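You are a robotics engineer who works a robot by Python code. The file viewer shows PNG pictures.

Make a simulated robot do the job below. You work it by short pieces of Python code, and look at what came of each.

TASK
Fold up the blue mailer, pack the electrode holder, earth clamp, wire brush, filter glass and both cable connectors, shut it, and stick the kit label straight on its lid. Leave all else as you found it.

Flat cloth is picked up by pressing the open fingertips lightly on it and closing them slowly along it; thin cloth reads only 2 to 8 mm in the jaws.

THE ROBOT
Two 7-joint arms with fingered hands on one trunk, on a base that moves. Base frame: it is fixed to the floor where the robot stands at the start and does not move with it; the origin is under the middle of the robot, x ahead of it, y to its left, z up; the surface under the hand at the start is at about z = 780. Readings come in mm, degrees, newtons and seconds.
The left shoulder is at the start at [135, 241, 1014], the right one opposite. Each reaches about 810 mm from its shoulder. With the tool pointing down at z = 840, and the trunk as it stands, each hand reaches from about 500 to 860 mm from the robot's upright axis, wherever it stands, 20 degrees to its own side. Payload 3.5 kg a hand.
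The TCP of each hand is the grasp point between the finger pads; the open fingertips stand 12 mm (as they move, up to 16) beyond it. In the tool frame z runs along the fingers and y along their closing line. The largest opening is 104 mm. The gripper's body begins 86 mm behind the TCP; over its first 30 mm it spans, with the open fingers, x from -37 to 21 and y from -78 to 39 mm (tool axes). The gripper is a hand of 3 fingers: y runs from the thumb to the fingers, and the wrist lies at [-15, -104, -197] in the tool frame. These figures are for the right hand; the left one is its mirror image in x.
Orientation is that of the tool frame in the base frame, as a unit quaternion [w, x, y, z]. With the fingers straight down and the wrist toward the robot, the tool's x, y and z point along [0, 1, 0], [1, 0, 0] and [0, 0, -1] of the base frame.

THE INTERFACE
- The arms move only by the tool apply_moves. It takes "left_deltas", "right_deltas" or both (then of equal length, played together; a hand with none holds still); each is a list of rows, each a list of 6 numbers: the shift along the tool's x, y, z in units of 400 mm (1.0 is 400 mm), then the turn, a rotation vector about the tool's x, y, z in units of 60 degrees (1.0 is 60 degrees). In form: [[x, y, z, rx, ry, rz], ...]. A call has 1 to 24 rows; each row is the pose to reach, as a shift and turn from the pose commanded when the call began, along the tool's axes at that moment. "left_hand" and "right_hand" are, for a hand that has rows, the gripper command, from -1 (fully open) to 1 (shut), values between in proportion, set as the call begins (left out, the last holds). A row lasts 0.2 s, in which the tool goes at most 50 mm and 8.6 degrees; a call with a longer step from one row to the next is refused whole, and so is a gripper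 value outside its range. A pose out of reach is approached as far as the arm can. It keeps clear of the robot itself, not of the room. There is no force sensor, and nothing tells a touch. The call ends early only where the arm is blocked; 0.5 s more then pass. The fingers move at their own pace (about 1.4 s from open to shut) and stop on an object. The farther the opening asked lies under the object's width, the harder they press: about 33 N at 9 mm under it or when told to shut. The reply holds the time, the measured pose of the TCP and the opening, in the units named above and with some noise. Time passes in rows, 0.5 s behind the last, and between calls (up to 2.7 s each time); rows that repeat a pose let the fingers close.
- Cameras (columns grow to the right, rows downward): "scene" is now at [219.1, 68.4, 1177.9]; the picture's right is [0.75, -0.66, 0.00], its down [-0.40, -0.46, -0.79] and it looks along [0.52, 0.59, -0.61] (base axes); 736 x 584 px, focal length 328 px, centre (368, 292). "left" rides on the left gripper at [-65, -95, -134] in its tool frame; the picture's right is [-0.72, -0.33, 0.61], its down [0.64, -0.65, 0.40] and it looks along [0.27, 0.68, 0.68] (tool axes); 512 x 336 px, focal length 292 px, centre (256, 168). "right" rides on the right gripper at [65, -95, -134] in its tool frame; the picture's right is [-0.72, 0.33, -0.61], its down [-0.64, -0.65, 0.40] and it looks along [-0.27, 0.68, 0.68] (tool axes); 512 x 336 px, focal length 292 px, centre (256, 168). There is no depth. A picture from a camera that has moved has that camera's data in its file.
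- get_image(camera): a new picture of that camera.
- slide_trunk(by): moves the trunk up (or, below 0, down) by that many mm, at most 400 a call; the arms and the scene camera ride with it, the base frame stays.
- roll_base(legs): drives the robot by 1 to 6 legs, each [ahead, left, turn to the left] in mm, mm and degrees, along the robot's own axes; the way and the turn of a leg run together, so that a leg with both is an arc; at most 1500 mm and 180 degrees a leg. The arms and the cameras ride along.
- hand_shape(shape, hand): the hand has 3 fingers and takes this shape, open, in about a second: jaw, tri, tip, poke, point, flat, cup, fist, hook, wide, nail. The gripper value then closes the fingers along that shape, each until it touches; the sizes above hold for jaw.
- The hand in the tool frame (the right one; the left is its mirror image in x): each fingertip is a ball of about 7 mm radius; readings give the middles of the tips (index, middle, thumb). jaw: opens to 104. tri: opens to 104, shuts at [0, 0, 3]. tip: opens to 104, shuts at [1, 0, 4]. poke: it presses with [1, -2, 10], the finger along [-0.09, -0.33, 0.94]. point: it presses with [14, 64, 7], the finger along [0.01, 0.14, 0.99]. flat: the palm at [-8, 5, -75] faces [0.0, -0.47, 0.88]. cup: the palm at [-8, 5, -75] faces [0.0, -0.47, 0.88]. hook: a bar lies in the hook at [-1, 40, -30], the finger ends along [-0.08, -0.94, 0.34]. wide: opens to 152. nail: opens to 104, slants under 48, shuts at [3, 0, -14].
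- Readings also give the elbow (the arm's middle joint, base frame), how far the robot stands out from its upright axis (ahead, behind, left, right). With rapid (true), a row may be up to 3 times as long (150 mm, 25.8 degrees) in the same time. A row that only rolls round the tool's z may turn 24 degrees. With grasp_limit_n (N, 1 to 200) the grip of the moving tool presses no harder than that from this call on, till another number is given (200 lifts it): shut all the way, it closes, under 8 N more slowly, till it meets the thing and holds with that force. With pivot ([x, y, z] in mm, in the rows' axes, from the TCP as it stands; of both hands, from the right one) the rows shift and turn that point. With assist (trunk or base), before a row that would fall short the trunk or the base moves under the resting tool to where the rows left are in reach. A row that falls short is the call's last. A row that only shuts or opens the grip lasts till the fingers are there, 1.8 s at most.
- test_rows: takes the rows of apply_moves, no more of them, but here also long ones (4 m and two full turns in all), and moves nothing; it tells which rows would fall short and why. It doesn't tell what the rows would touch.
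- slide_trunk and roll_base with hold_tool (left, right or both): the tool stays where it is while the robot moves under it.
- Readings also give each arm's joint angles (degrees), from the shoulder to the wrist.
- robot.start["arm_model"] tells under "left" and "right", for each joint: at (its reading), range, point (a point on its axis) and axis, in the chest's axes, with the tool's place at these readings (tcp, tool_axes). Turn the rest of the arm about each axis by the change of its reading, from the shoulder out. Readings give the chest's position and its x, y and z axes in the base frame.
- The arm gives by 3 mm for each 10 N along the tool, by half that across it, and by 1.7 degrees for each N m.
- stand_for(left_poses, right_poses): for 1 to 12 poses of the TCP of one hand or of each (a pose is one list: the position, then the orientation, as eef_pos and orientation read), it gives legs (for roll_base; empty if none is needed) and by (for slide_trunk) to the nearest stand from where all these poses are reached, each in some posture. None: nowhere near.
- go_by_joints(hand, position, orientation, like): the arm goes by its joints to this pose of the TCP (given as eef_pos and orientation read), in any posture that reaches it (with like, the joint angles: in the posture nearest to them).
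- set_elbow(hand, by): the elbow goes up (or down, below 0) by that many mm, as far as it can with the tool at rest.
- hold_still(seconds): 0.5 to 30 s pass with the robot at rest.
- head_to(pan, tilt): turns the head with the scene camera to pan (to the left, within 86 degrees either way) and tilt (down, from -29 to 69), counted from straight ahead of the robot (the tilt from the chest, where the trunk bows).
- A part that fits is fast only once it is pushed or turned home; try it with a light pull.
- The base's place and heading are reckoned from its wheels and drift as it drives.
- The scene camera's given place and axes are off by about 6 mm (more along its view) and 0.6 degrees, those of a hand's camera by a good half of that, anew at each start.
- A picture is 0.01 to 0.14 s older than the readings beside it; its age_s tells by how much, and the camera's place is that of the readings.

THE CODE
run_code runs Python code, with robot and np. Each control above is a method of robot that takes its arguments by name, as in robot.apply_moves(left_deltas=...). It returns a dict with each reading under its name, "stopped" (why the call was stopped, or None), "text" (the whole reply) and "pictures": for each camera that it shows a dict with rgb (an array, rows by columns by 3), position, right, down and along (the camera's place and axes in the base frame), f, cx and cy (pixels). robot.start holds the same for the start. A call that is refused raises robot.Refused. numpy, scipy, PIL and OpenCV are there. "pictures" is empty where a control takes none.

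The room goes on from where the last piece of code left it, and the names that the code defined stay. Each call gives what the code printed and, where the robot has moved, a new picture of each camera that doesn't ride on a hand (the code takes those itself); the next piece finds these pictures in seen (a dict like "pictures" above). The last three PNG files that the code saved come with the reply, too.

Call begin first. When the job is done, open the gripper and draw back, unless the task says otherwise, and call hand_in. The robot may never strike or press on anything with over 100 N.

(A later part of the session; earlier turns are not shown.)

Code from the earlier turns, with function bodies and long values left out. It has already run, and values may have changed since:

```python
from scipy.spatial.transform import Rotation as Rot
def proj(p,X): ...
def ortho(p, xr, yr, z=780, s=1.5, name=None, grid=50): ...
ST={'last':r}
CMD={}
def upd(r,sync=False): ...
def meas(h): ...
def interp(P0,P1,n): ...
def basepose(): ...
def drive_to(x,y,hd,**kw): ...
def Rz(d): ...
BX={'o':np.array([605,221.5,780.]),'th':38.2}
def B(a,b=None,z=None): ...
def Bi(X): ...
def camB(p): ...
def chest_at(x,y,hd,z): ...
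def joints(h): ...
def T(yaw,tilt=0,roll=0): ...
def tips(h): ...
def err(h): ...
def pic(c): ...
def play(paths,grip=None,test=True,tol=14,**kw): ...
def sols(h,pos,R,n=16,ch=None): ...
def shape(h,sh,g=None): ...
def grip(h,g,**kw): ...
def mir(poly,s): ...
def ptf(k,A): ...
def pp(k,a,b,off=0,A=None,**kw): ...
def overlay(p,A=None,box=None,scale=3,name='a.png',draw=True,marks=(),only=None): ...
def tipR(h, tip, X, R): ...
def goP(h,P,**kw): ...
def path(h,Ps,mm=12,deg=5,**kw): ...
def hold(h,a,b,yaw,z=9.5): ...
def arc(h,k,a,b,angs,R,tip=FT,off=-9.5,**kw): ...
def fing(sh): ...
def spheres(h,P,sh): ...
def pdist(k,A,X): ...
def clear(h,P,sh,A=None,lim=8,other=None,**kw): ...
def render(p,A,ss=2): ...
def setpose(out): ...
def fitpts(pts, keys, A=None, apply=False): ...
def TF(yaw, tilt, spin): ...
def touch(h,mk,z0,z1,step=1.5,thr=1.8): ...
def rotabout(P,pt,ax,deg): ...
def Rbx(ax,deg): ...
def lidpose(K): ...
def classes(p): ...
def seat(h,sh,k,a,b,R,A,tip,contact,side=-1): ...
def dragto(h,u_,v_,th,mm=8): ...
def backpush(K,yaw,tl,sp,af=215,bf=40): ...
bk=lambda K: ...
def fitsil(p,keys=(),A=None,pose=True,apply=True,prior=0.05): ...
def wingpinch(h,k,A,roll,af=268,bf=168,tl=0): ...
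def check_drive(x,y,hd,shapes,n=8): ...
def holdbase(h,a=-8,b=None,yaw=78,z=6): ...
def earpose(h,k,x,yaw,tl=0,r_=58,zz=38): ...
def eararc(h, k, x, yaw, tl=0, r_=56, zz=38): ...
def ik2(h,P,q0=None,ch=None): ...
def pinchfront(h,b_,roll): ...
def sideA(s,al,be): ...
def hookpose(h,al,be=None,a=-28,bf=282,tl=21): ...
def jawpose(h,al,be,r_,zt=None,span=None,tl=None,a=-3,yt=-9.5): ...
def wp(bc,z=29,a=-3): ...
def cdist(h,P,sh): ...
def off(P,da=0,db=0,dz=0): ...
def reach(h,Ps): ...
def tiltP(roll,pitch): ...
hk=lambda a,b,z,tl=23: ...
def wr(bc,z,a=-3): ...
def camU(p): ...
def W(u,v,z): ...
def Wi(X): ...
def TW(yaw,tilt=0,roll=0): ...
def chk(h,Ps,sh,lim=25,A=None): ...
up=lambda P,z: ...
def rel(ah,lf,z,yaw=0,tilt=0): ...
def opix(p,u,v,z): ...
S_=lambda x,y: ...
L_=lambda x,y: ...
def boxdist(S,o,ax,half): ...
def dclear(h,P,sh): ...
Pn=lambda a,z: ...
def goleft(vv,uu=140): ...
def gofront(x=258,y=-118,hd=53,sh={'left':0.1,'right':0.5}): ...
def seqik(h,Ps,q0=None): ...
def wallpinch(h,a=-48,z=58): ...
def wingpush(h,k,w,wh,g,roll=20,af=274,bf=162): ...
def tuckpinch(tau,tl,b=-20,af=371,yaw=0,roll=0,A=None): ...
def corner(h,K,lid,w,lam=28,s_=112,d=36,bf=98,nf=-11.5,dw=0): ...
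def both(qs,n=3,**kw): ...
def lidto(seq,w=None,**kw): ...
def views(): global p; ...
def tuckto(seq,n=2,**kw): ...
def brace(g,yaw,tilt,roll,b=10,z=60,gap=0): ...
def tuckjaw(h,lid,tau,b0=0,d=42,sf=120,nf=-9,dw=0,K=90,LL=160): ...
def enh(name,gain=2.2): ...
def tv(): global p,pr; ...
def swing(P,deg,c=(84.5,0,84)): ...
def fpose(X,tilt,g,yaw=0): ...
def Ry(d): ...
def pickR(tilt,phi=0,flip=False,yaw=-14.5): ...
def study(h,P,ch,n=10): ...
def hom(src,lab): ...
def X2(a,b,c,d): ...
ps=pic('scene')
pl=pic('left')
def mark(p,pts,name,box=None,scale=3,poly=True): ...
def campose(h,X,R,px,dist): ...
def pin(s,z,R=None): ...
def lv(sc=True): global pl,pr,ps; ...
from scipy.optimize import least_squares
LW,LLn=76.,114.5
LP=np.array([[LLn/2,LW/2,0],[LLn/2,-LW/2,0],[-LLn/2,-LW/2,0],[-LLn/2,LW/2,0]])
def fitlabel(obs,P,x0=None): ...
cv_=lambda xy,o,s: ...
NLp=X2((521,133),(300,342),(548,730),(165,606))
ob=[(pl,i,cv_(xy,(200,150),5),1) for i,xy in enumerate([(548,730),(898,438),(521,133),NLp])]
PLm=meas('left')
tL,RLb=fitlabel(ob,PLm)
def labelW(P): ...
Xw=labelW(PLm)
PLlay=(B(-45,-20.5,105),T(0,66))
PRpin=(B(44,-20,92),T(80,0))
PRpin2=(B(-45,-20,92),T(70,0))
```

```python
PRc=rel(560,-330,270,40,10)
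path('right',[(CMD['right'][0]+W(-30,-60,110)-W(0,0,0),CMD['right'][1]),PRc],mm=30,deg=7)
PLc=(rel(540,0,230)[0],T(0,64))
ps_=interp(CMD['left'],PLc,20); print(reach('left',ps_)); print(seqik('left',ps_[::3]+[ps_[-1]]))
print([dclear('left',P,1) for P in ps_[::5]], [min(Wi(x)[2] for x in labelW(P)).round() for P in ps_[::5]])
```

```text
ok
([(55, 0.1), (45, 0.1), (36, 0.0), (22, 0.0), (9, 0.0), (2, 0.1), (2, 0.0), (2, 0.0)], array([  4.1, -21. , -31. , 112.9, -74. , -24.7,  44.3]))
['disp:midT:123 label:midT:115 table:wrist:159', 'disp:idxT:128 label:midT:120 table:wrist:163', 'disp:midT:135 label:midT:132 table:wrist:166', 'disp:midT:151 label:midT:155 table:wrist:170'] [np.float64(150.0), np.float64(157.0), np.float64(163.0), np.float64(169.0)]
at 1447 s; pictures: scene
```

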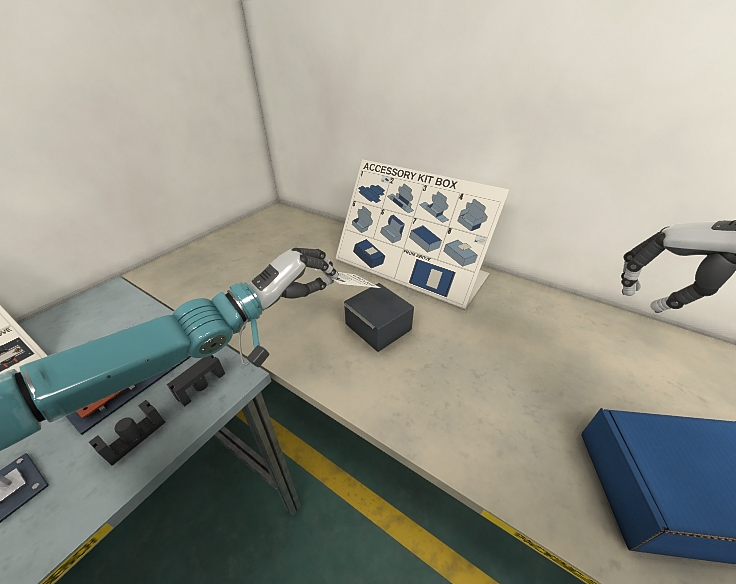

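```python
path('left',[(CMD['left'][0]+[0,0,25],CMD['left'][1])],mm=8)
X=W(160,-235,0); c=check_drive(X[0],X[1],52.9,{'left':1,'right':0.6},n=25); print(c); assert not c
drive_to(X[0],X[1],52.9)
print(Wi(basepose()[0]).round(),np.degrees(basepose()[1]),ST['last']['left_gripper_width'],joints('left'))
upd(robot.head_to(pan=0,tilt=44))
p=pic('scene'); o=fitsil(p); overlay(p,scale=2,name='a.png',only=['lid','F','SL','SR'])
pl=pic('left'); mark(pl,labelW(meas('left')),'b.png',(200,150,420,320),5)
```

```text
set()
[ 166. -238. -780.] 52.8 0.0 [ 64.4  47.3 -69.2  88.3  45.2  15.9  22.4]
{'da': 2.3, 'db': 3.9, 'th': -0.2} 58
at 1452 s; pictures: scene, a.png, b.png
```

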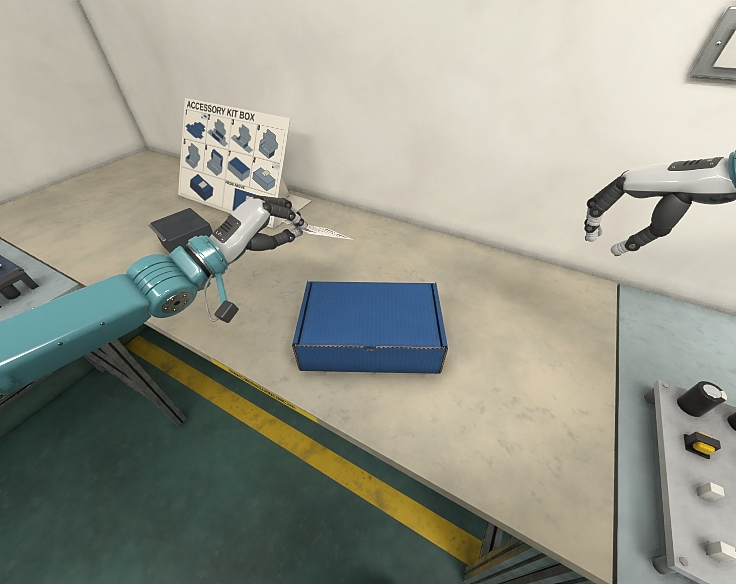

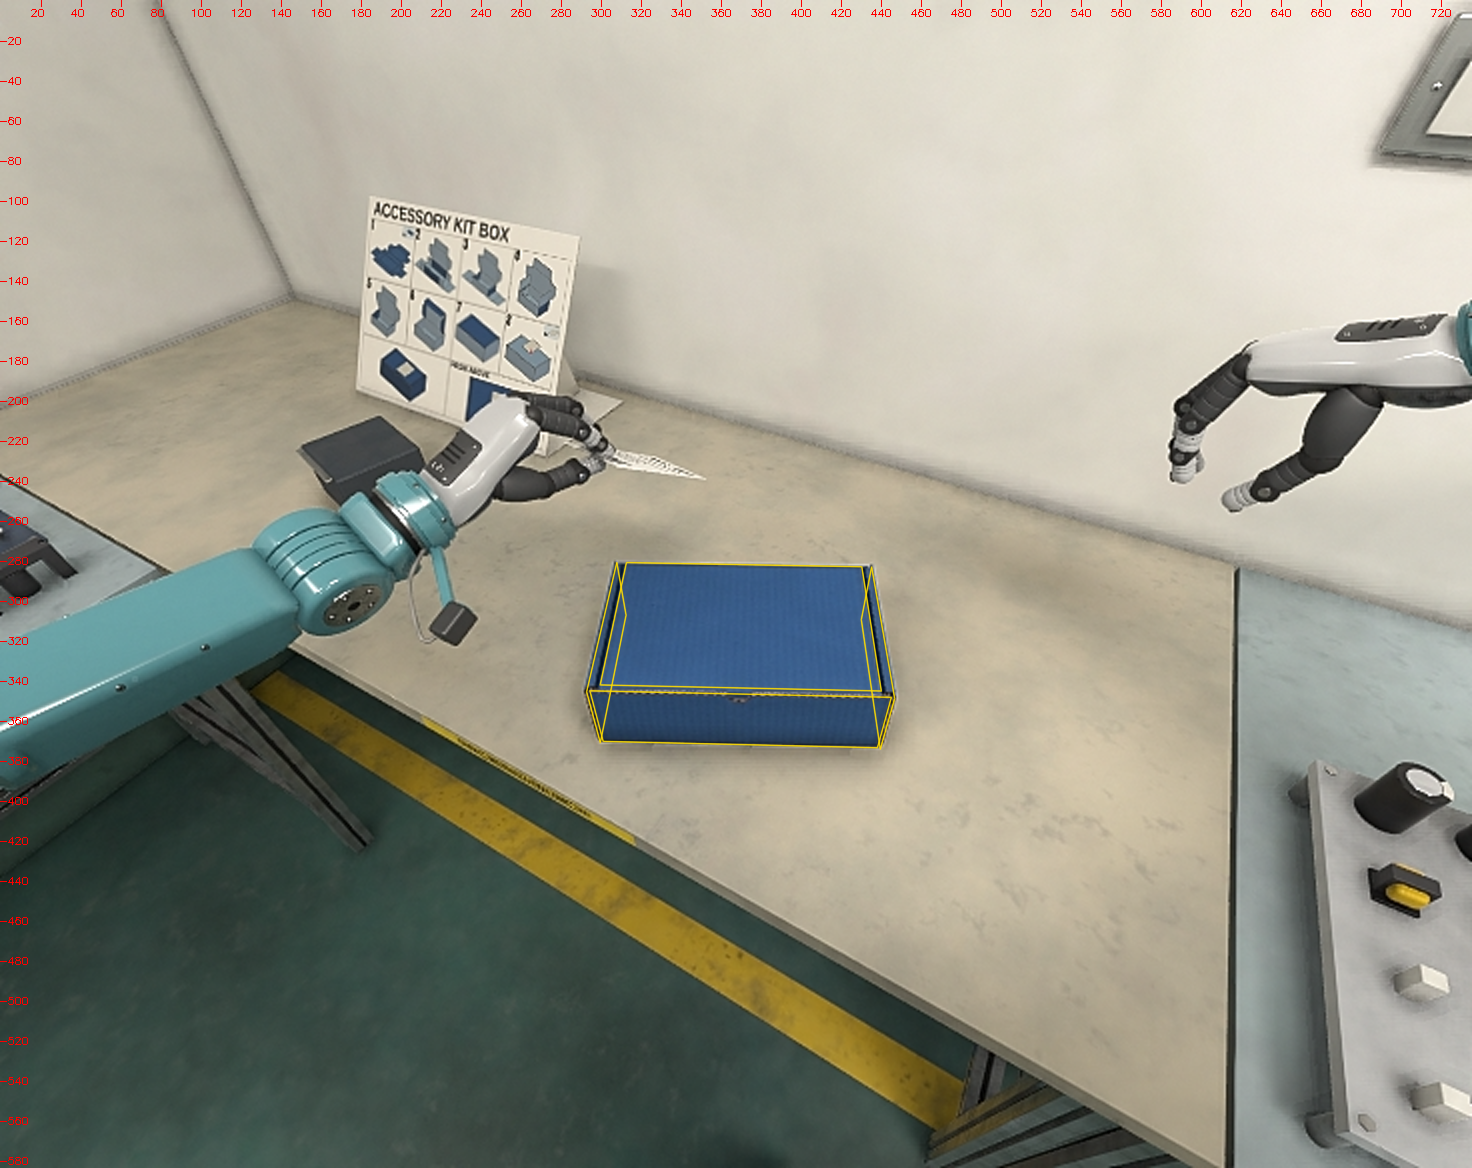

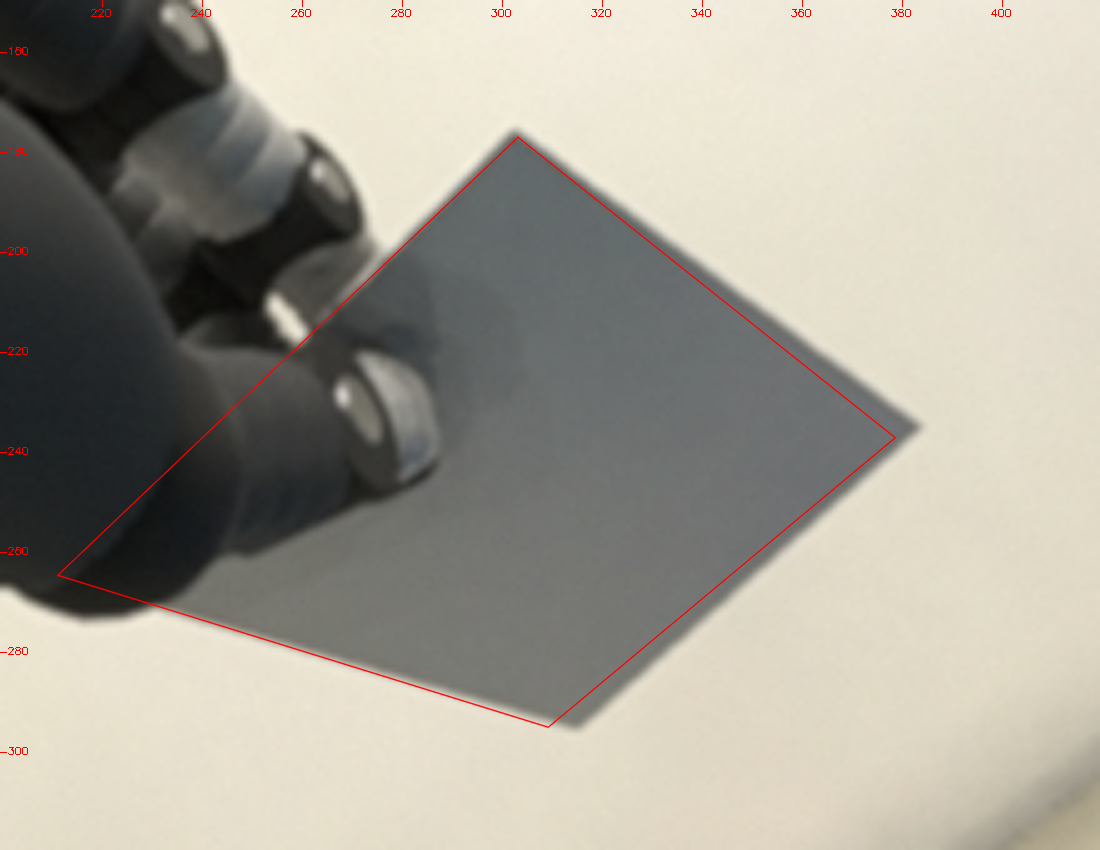

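```python
ob=[(pl,i,cv_(xy,(200,150),5),1) for i,xy in enumerate([(579,730),(922,426),(515,126),X2((515,126),(300,340),(579,730),(165,603))])]
tL,RLb=fitlabel(ob,meas('left'))
ZL=85.
def laypose(slope,hf,da=0,db=0,dy=0,roll=0):
    Rl=Rz(BX['th']+dy)@Ry(slope)@Rot.from_euler('x',roll,degrees=True).as_matrix()
    c=B(LLn/2+da,-20.5+db,ZL+hf)-Rl@np.array([LLn/2,0,0])
    R=Rl@RLb.T
    return (c-R@tL,R)
Ph=laypose(26,25); P1=(Ph[0]+[0,0,70],Ph[1]); print(Bi(Ph[0]),clear('left',Ph,1,lim=40))
ps_=interp(CMD['left'],P1,16)+interp(P1,Ph,7); print(reach('left',ps_),reach('left',[P1,Ph,off(Ph,-10,0,-53)]))
play({'left':ps_}); print(joints('left'),err('left'),Wi(np.array(ST['last']['left_elbow'])).round())
p=pic('scene'); pl=pic('left'); Xw=labelW(meas('left'))
mark(p,Xw,'a.png',(260,210,480,400),5); mark(pl,Xw,'b.png',(200,150,420,320),5); overlay(pl,scale=2.2,name='c.png',only=['lid','F'])
```

```text
centre [-2.2 -5.  48.7] rot [ 4.3 -1.6 -5.7] res 0.44
[-37.6 -20.  157.9] 
ok ok
[ 46.   13.4 -80.8  96.2 113.2  75.1 -92. ] (array([-0. , -0. , -0.9]), array([ 0.1,  0. , -0.5])) [256. 136. 160.]
at 1458 s; pictures: scene, a.png, b.png, c.png
```

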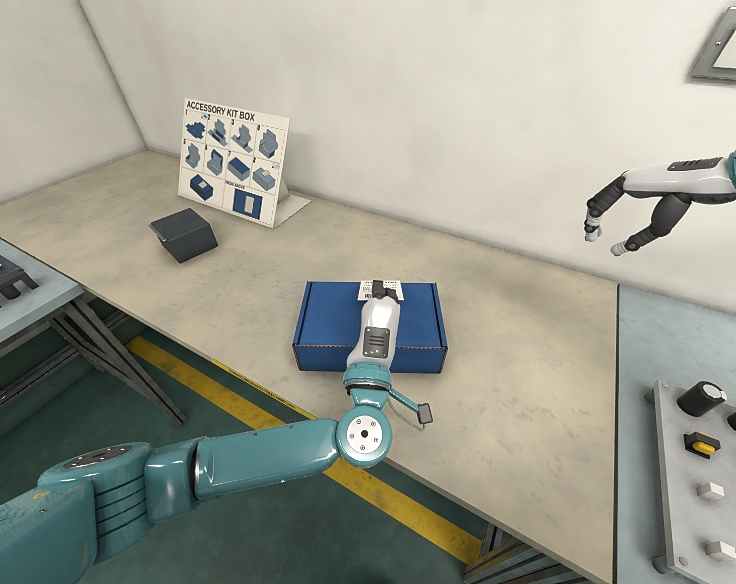

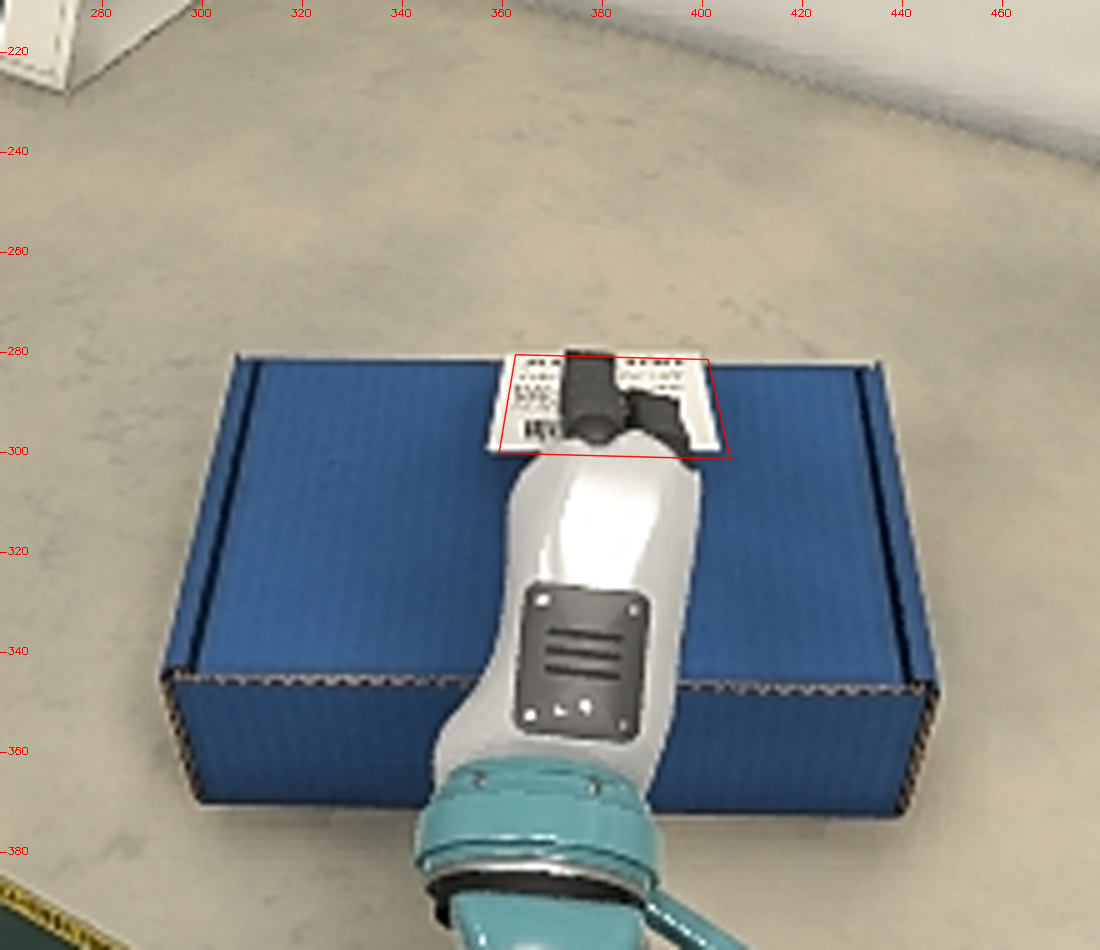

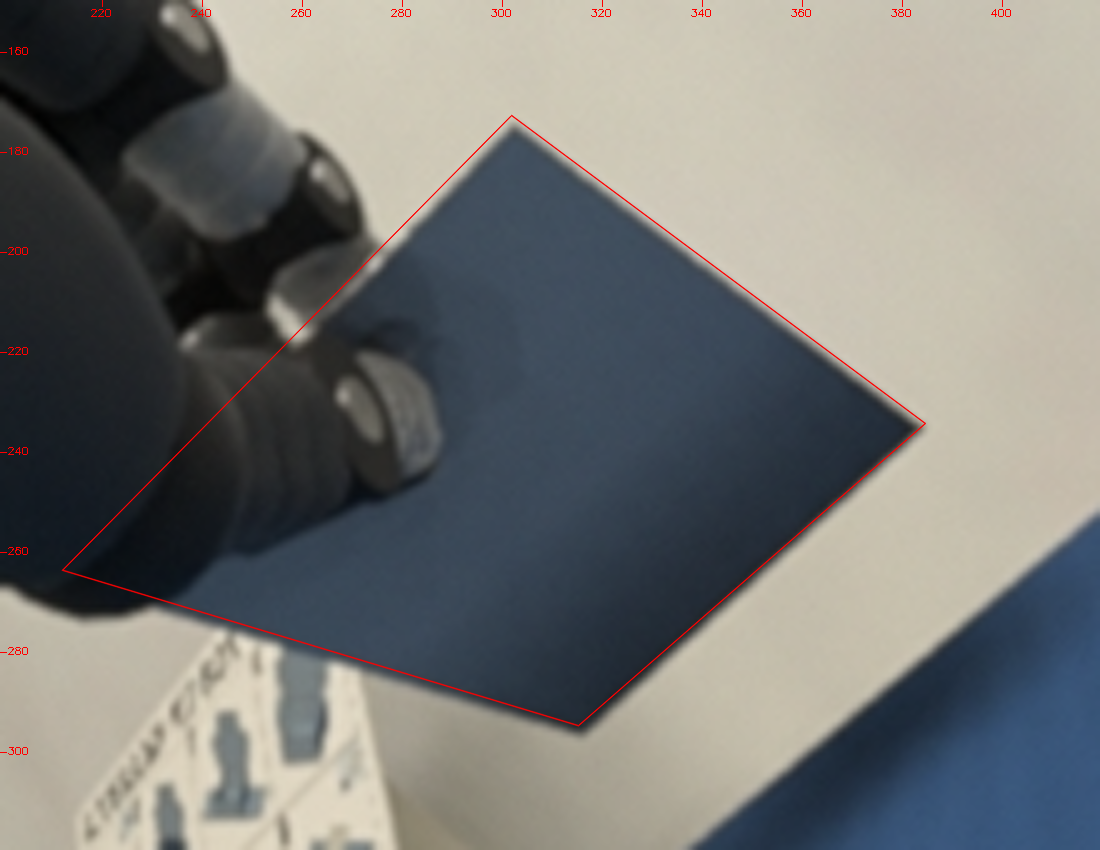

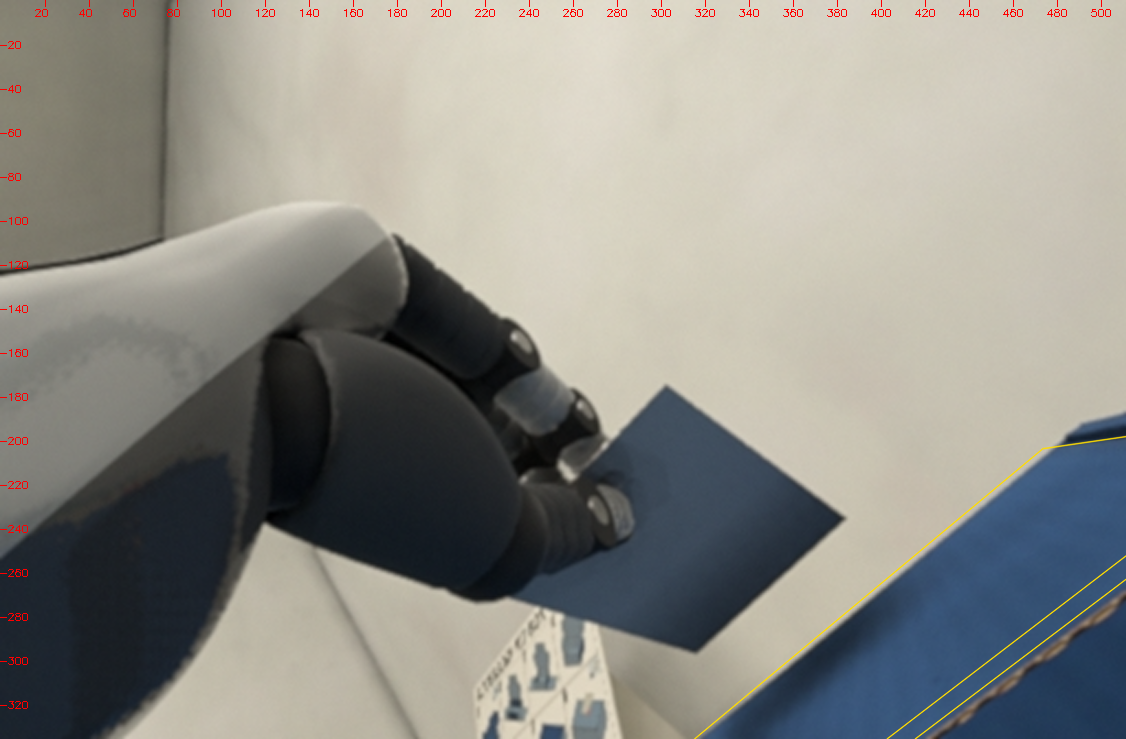

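```python
shape('right','poke',1)
Rp=T(65,12); PK=(1,-2,10)
Pv=tipR('right',PK,(48,-35,175),Rp)
print(reach('right',[off(Pv,0,-80,50),Pv,tipR('right',PK,(45,-20,86),Rp)]),clear('right',Pv,'poke',other=(CMD['left'],1)),'|',clear('right',tipR('right',PK,(45,-20,88),Rp),'poke',other=(off(Ph,-10,0,-53),1)))
path('right',[off(Pv,0,-80,50),Pv],mm=25,deg=7)
p=pic('scene'); pr=pic('right'); Xw=labelW(meas('left'))
mark(p,Xw,'a.png',(260,210,480,400),5); overlay(pr,scale=2.2,name='b.png',only=['lid'],marks=[Bi(x) for x in Xw])
print(np.round(tips('right'),1))
```

```text
ok  | lid:idxT:4
[[ 48.7 -33.1 182.6]
 [ 52.9 -51.6 229.6]
 [ 39.8 -43.1 223.7]]
at 1463 s; pictures: scene, a.png, b.png
```

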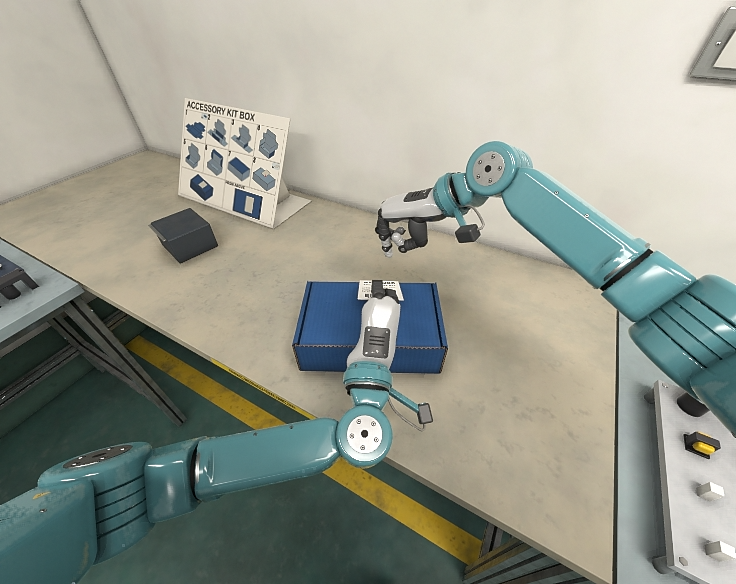

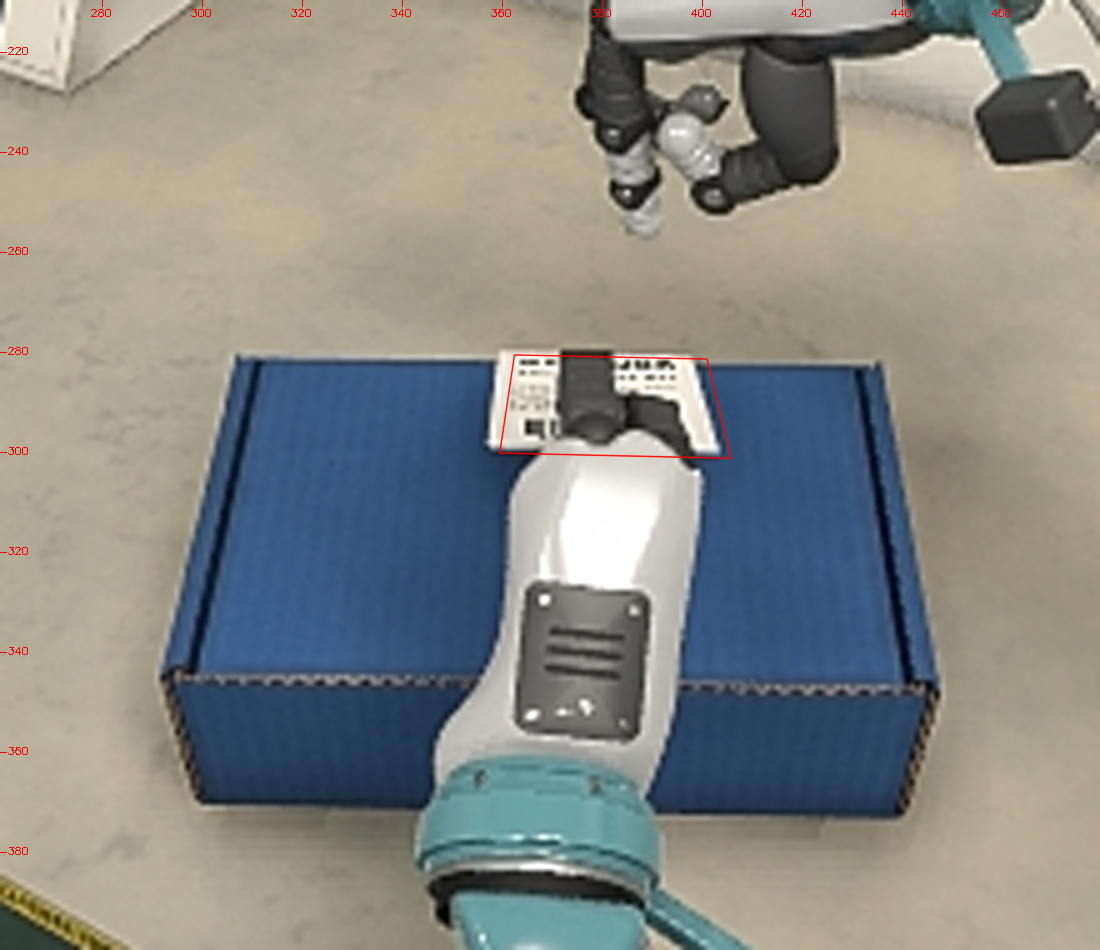

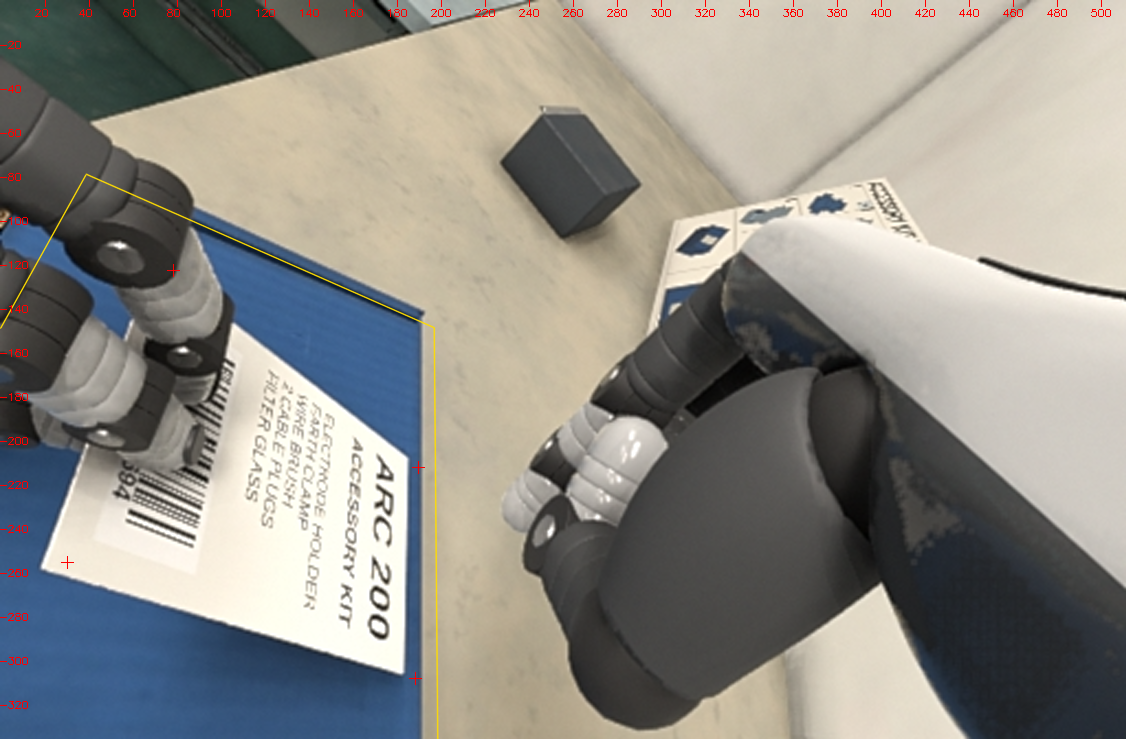

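```python
pl=pic('left')
path('left',[laypose(26,4,db=-4,dy=-0.6)],mm=8)
p=pic('scene'); pr=pic('right'); pl=pic('left')
ortho(camB(pr),(-60,110),(-120,150),z=ZL+2,s=4.5,name='a.png',grid=20)
ortho(camB(p),(-100,110),(-150,150),z=ZL+2,s=4,name='b.png',grid=20)
overlay(pl,box=(200,130,512,336),scale=4,name='c.png',draw=False); enh('c.png',1.4)
```

```text
at 1464 s; pictures: scene, a.png, b.png, c.png
```

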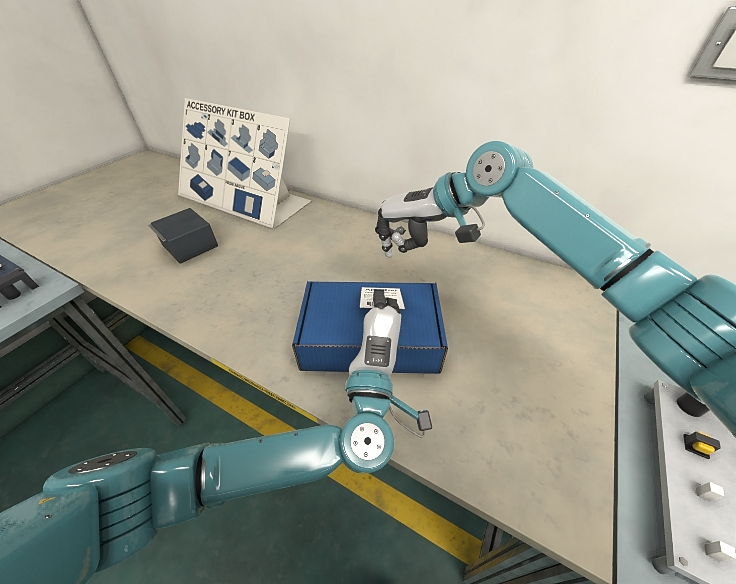

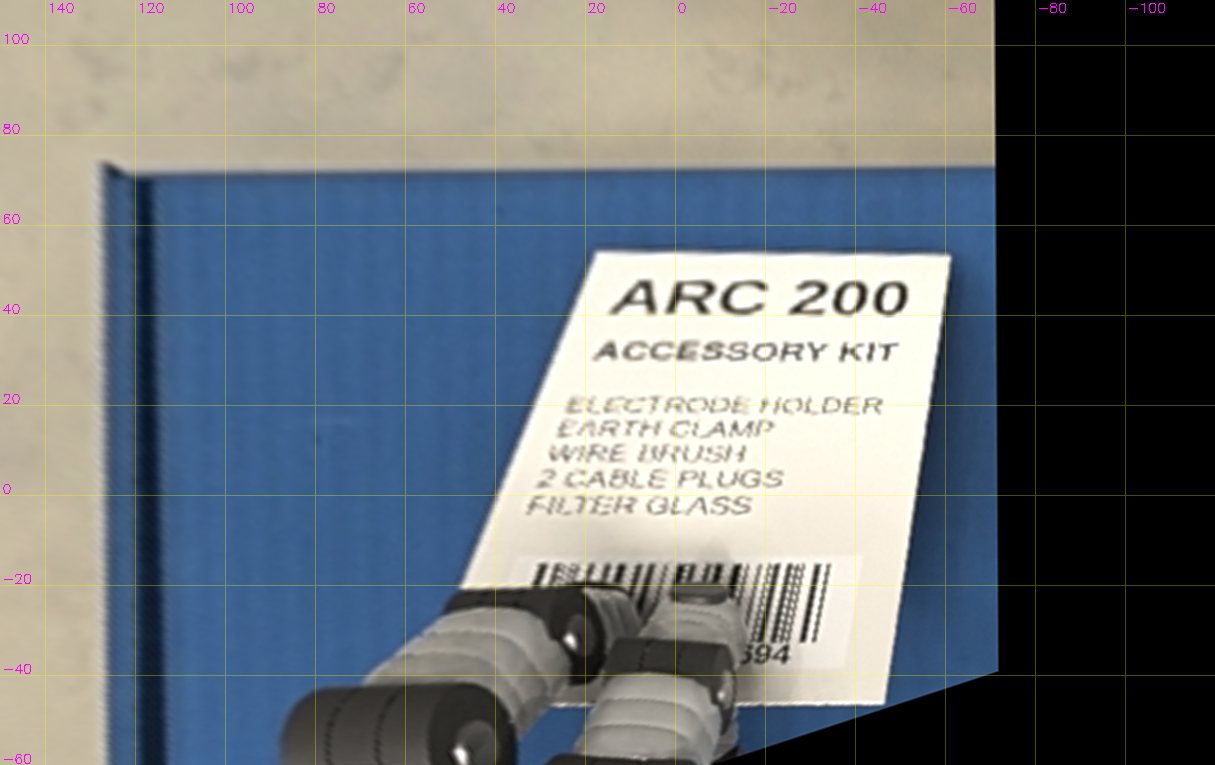

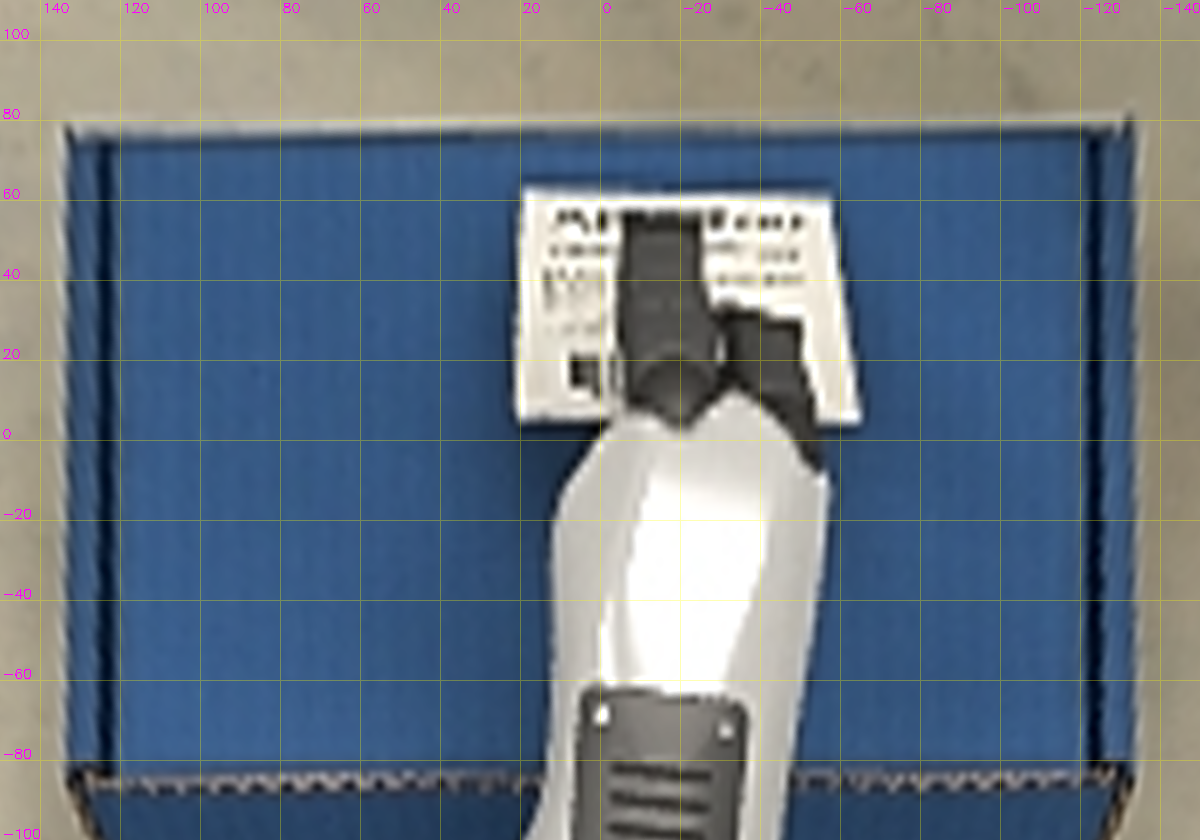

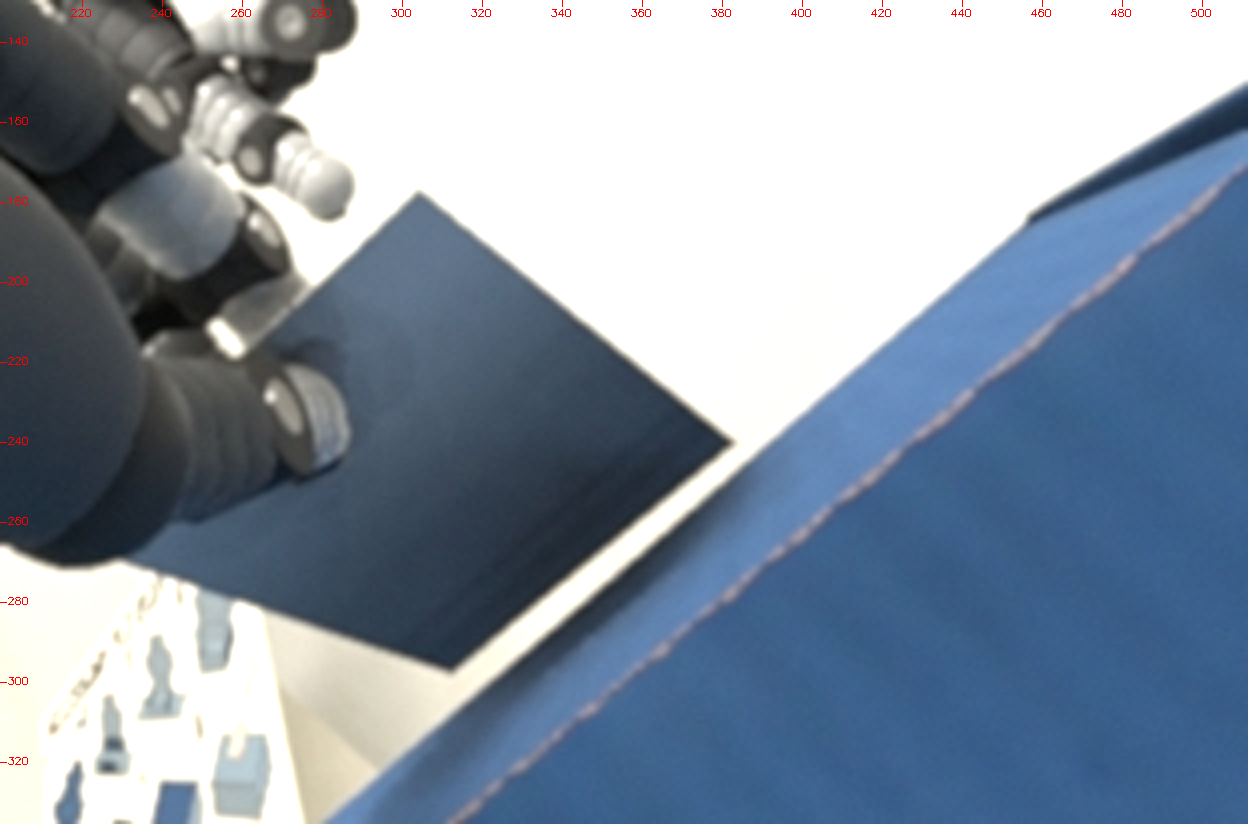

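```python
ADJ=dict(da=-3,db=-5,dy=0.6)
Pt=laypose(26,-3,**ADJ)
def arcP(sl,P=None):
    P=P or Pt
    return off(P,-104*(np.cos(np.radians(sl))-np.cos(np.radians(26))),0,104*(np.sin(np.radians(sl))-np.sin(np.radians(26))))
path('left',[laypose(26,3,**ADJ),Pt,arcP(22)],mm=2.5)
def av():
    global p,pr,pl
    p=pic('scene'); pr=pic('right'); pl=pic('left')
    ortho(camB(pr),(-70,100),(-110,150),z=84,s=4.5,name='a.png',grid=20)
    ortho(camB(p),(-100,110),(-150,150),z=84,s=4,name='b.png',grid=20)
    overlay(pl,box=(150,110,512,336),scale=3.4,name='c.png',draw=False); enh('c.png',1.4)
    print(err('left'),ST['last']['left_gripper_width'],np.round(tips('left'),1).tolist())
av()
```

```text
(array([-1.3, -0.4,  0.4]), array([0.2, 0. , 0. ])) 0.0 [[-40.7, -33.1, 125.3], [-40.8, -15.3, 126.3], [-44.7, -25.9, 115.0]]
at 1466 s; pictures: scene, a.png, b.png, c.png
```

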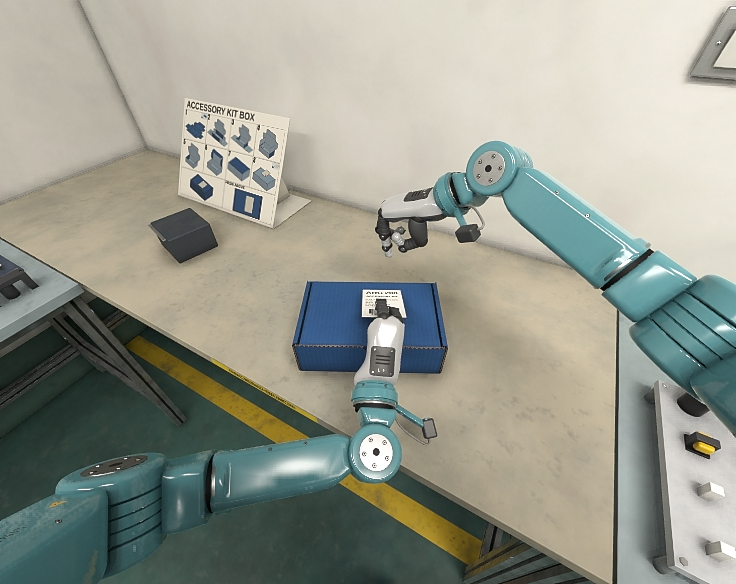

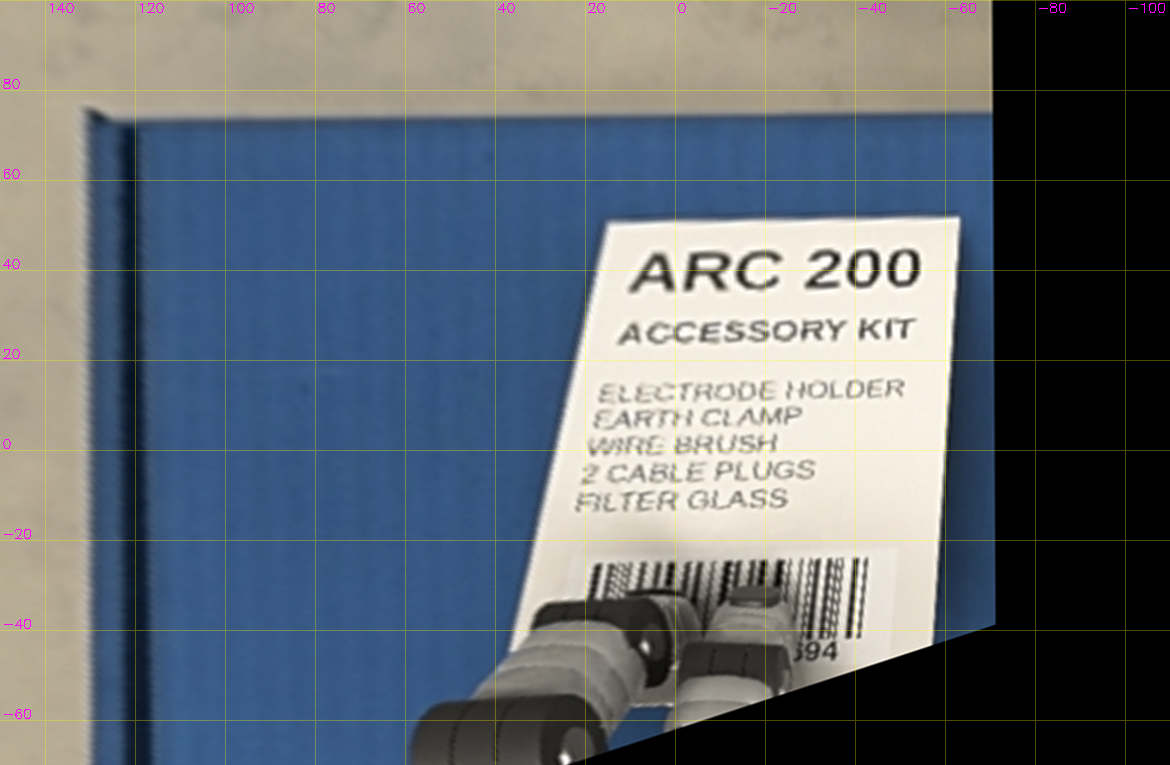

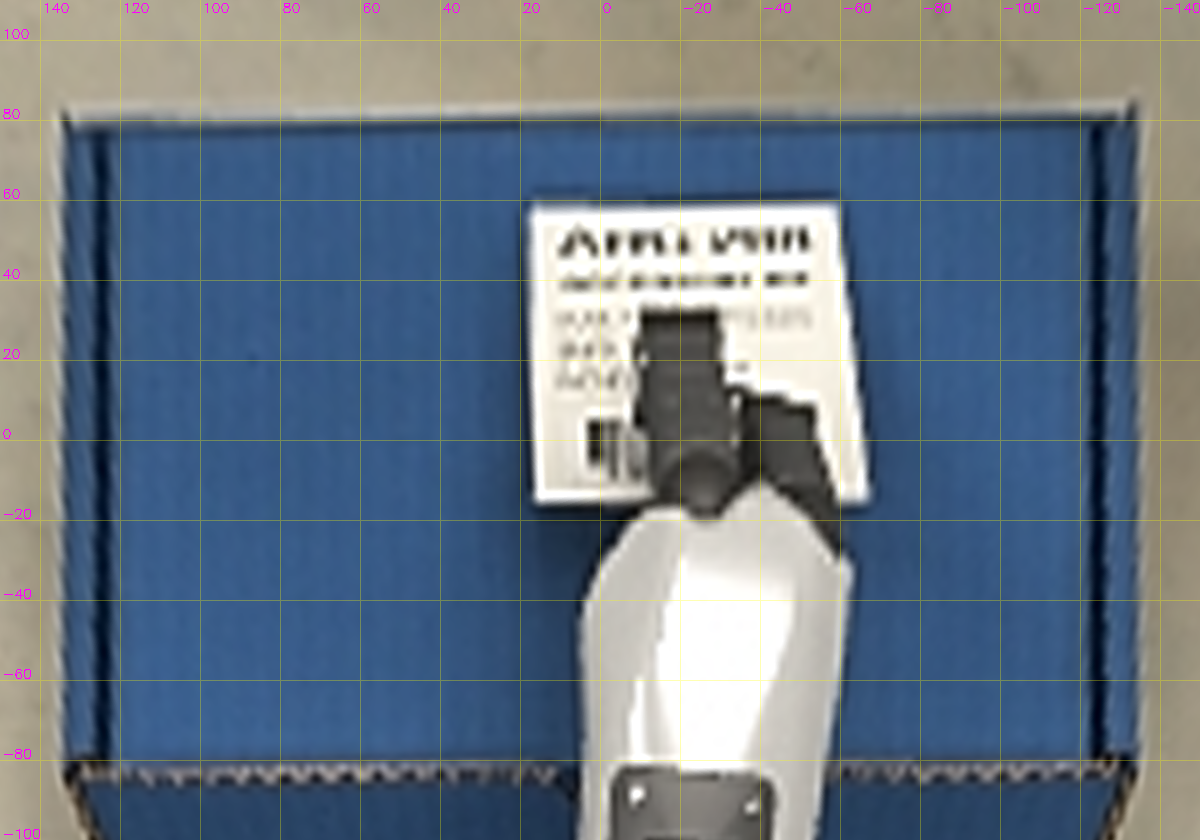

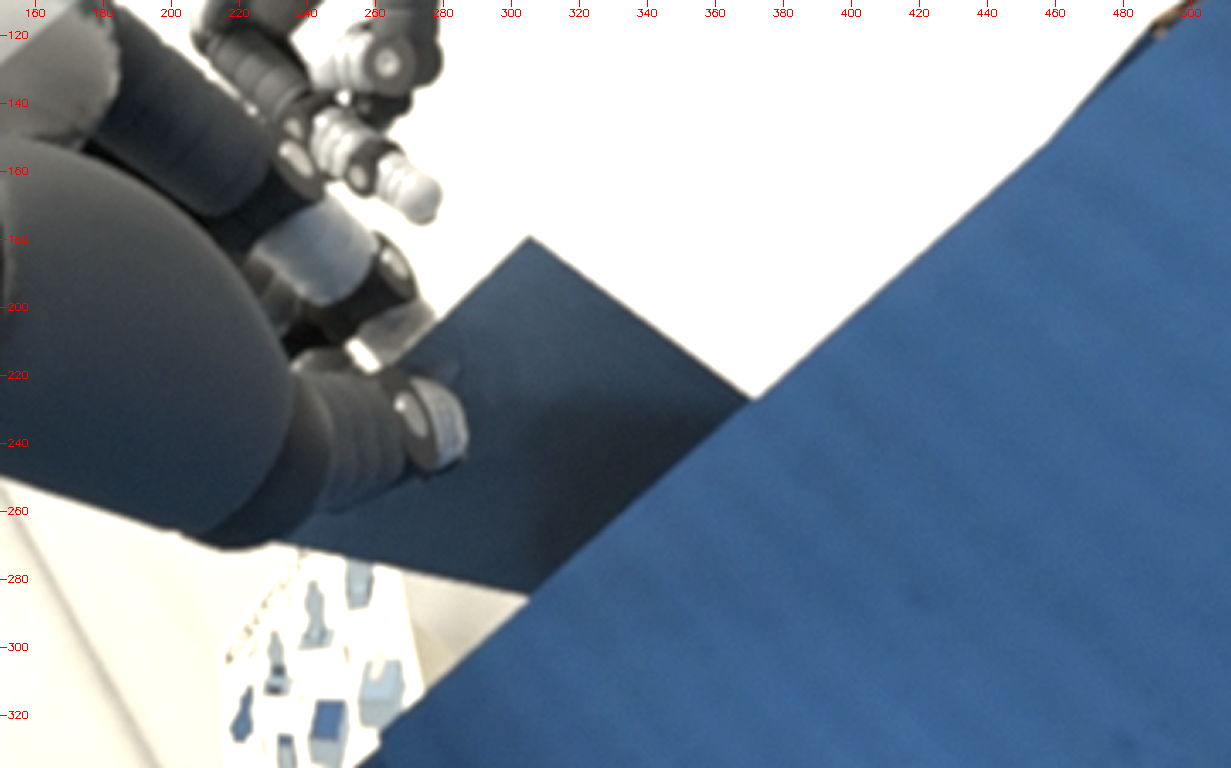

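```python
path('left',[off(arcP(19),-0.7,0,0),off(arcP(16),-1.4,0,0),off(arcP(13.5),-2,0,0)],mm=2.5)
av(); print(clear('left',meas('left'),1,lim=10))
```

```text
(array([-1.3, -1.3,  0.6]), array([0.1, 0.1, 0.3])) 0.0 [[-47.3, -34.0, 110.9], [-47.4, -16.2, 111.5], [-51.4, -26.8, 100.6]]
F:thM:9 lid:thM:9 tuck:thM:9
at 1468 s; pictures: scene, a.png, b.png, c.png
```

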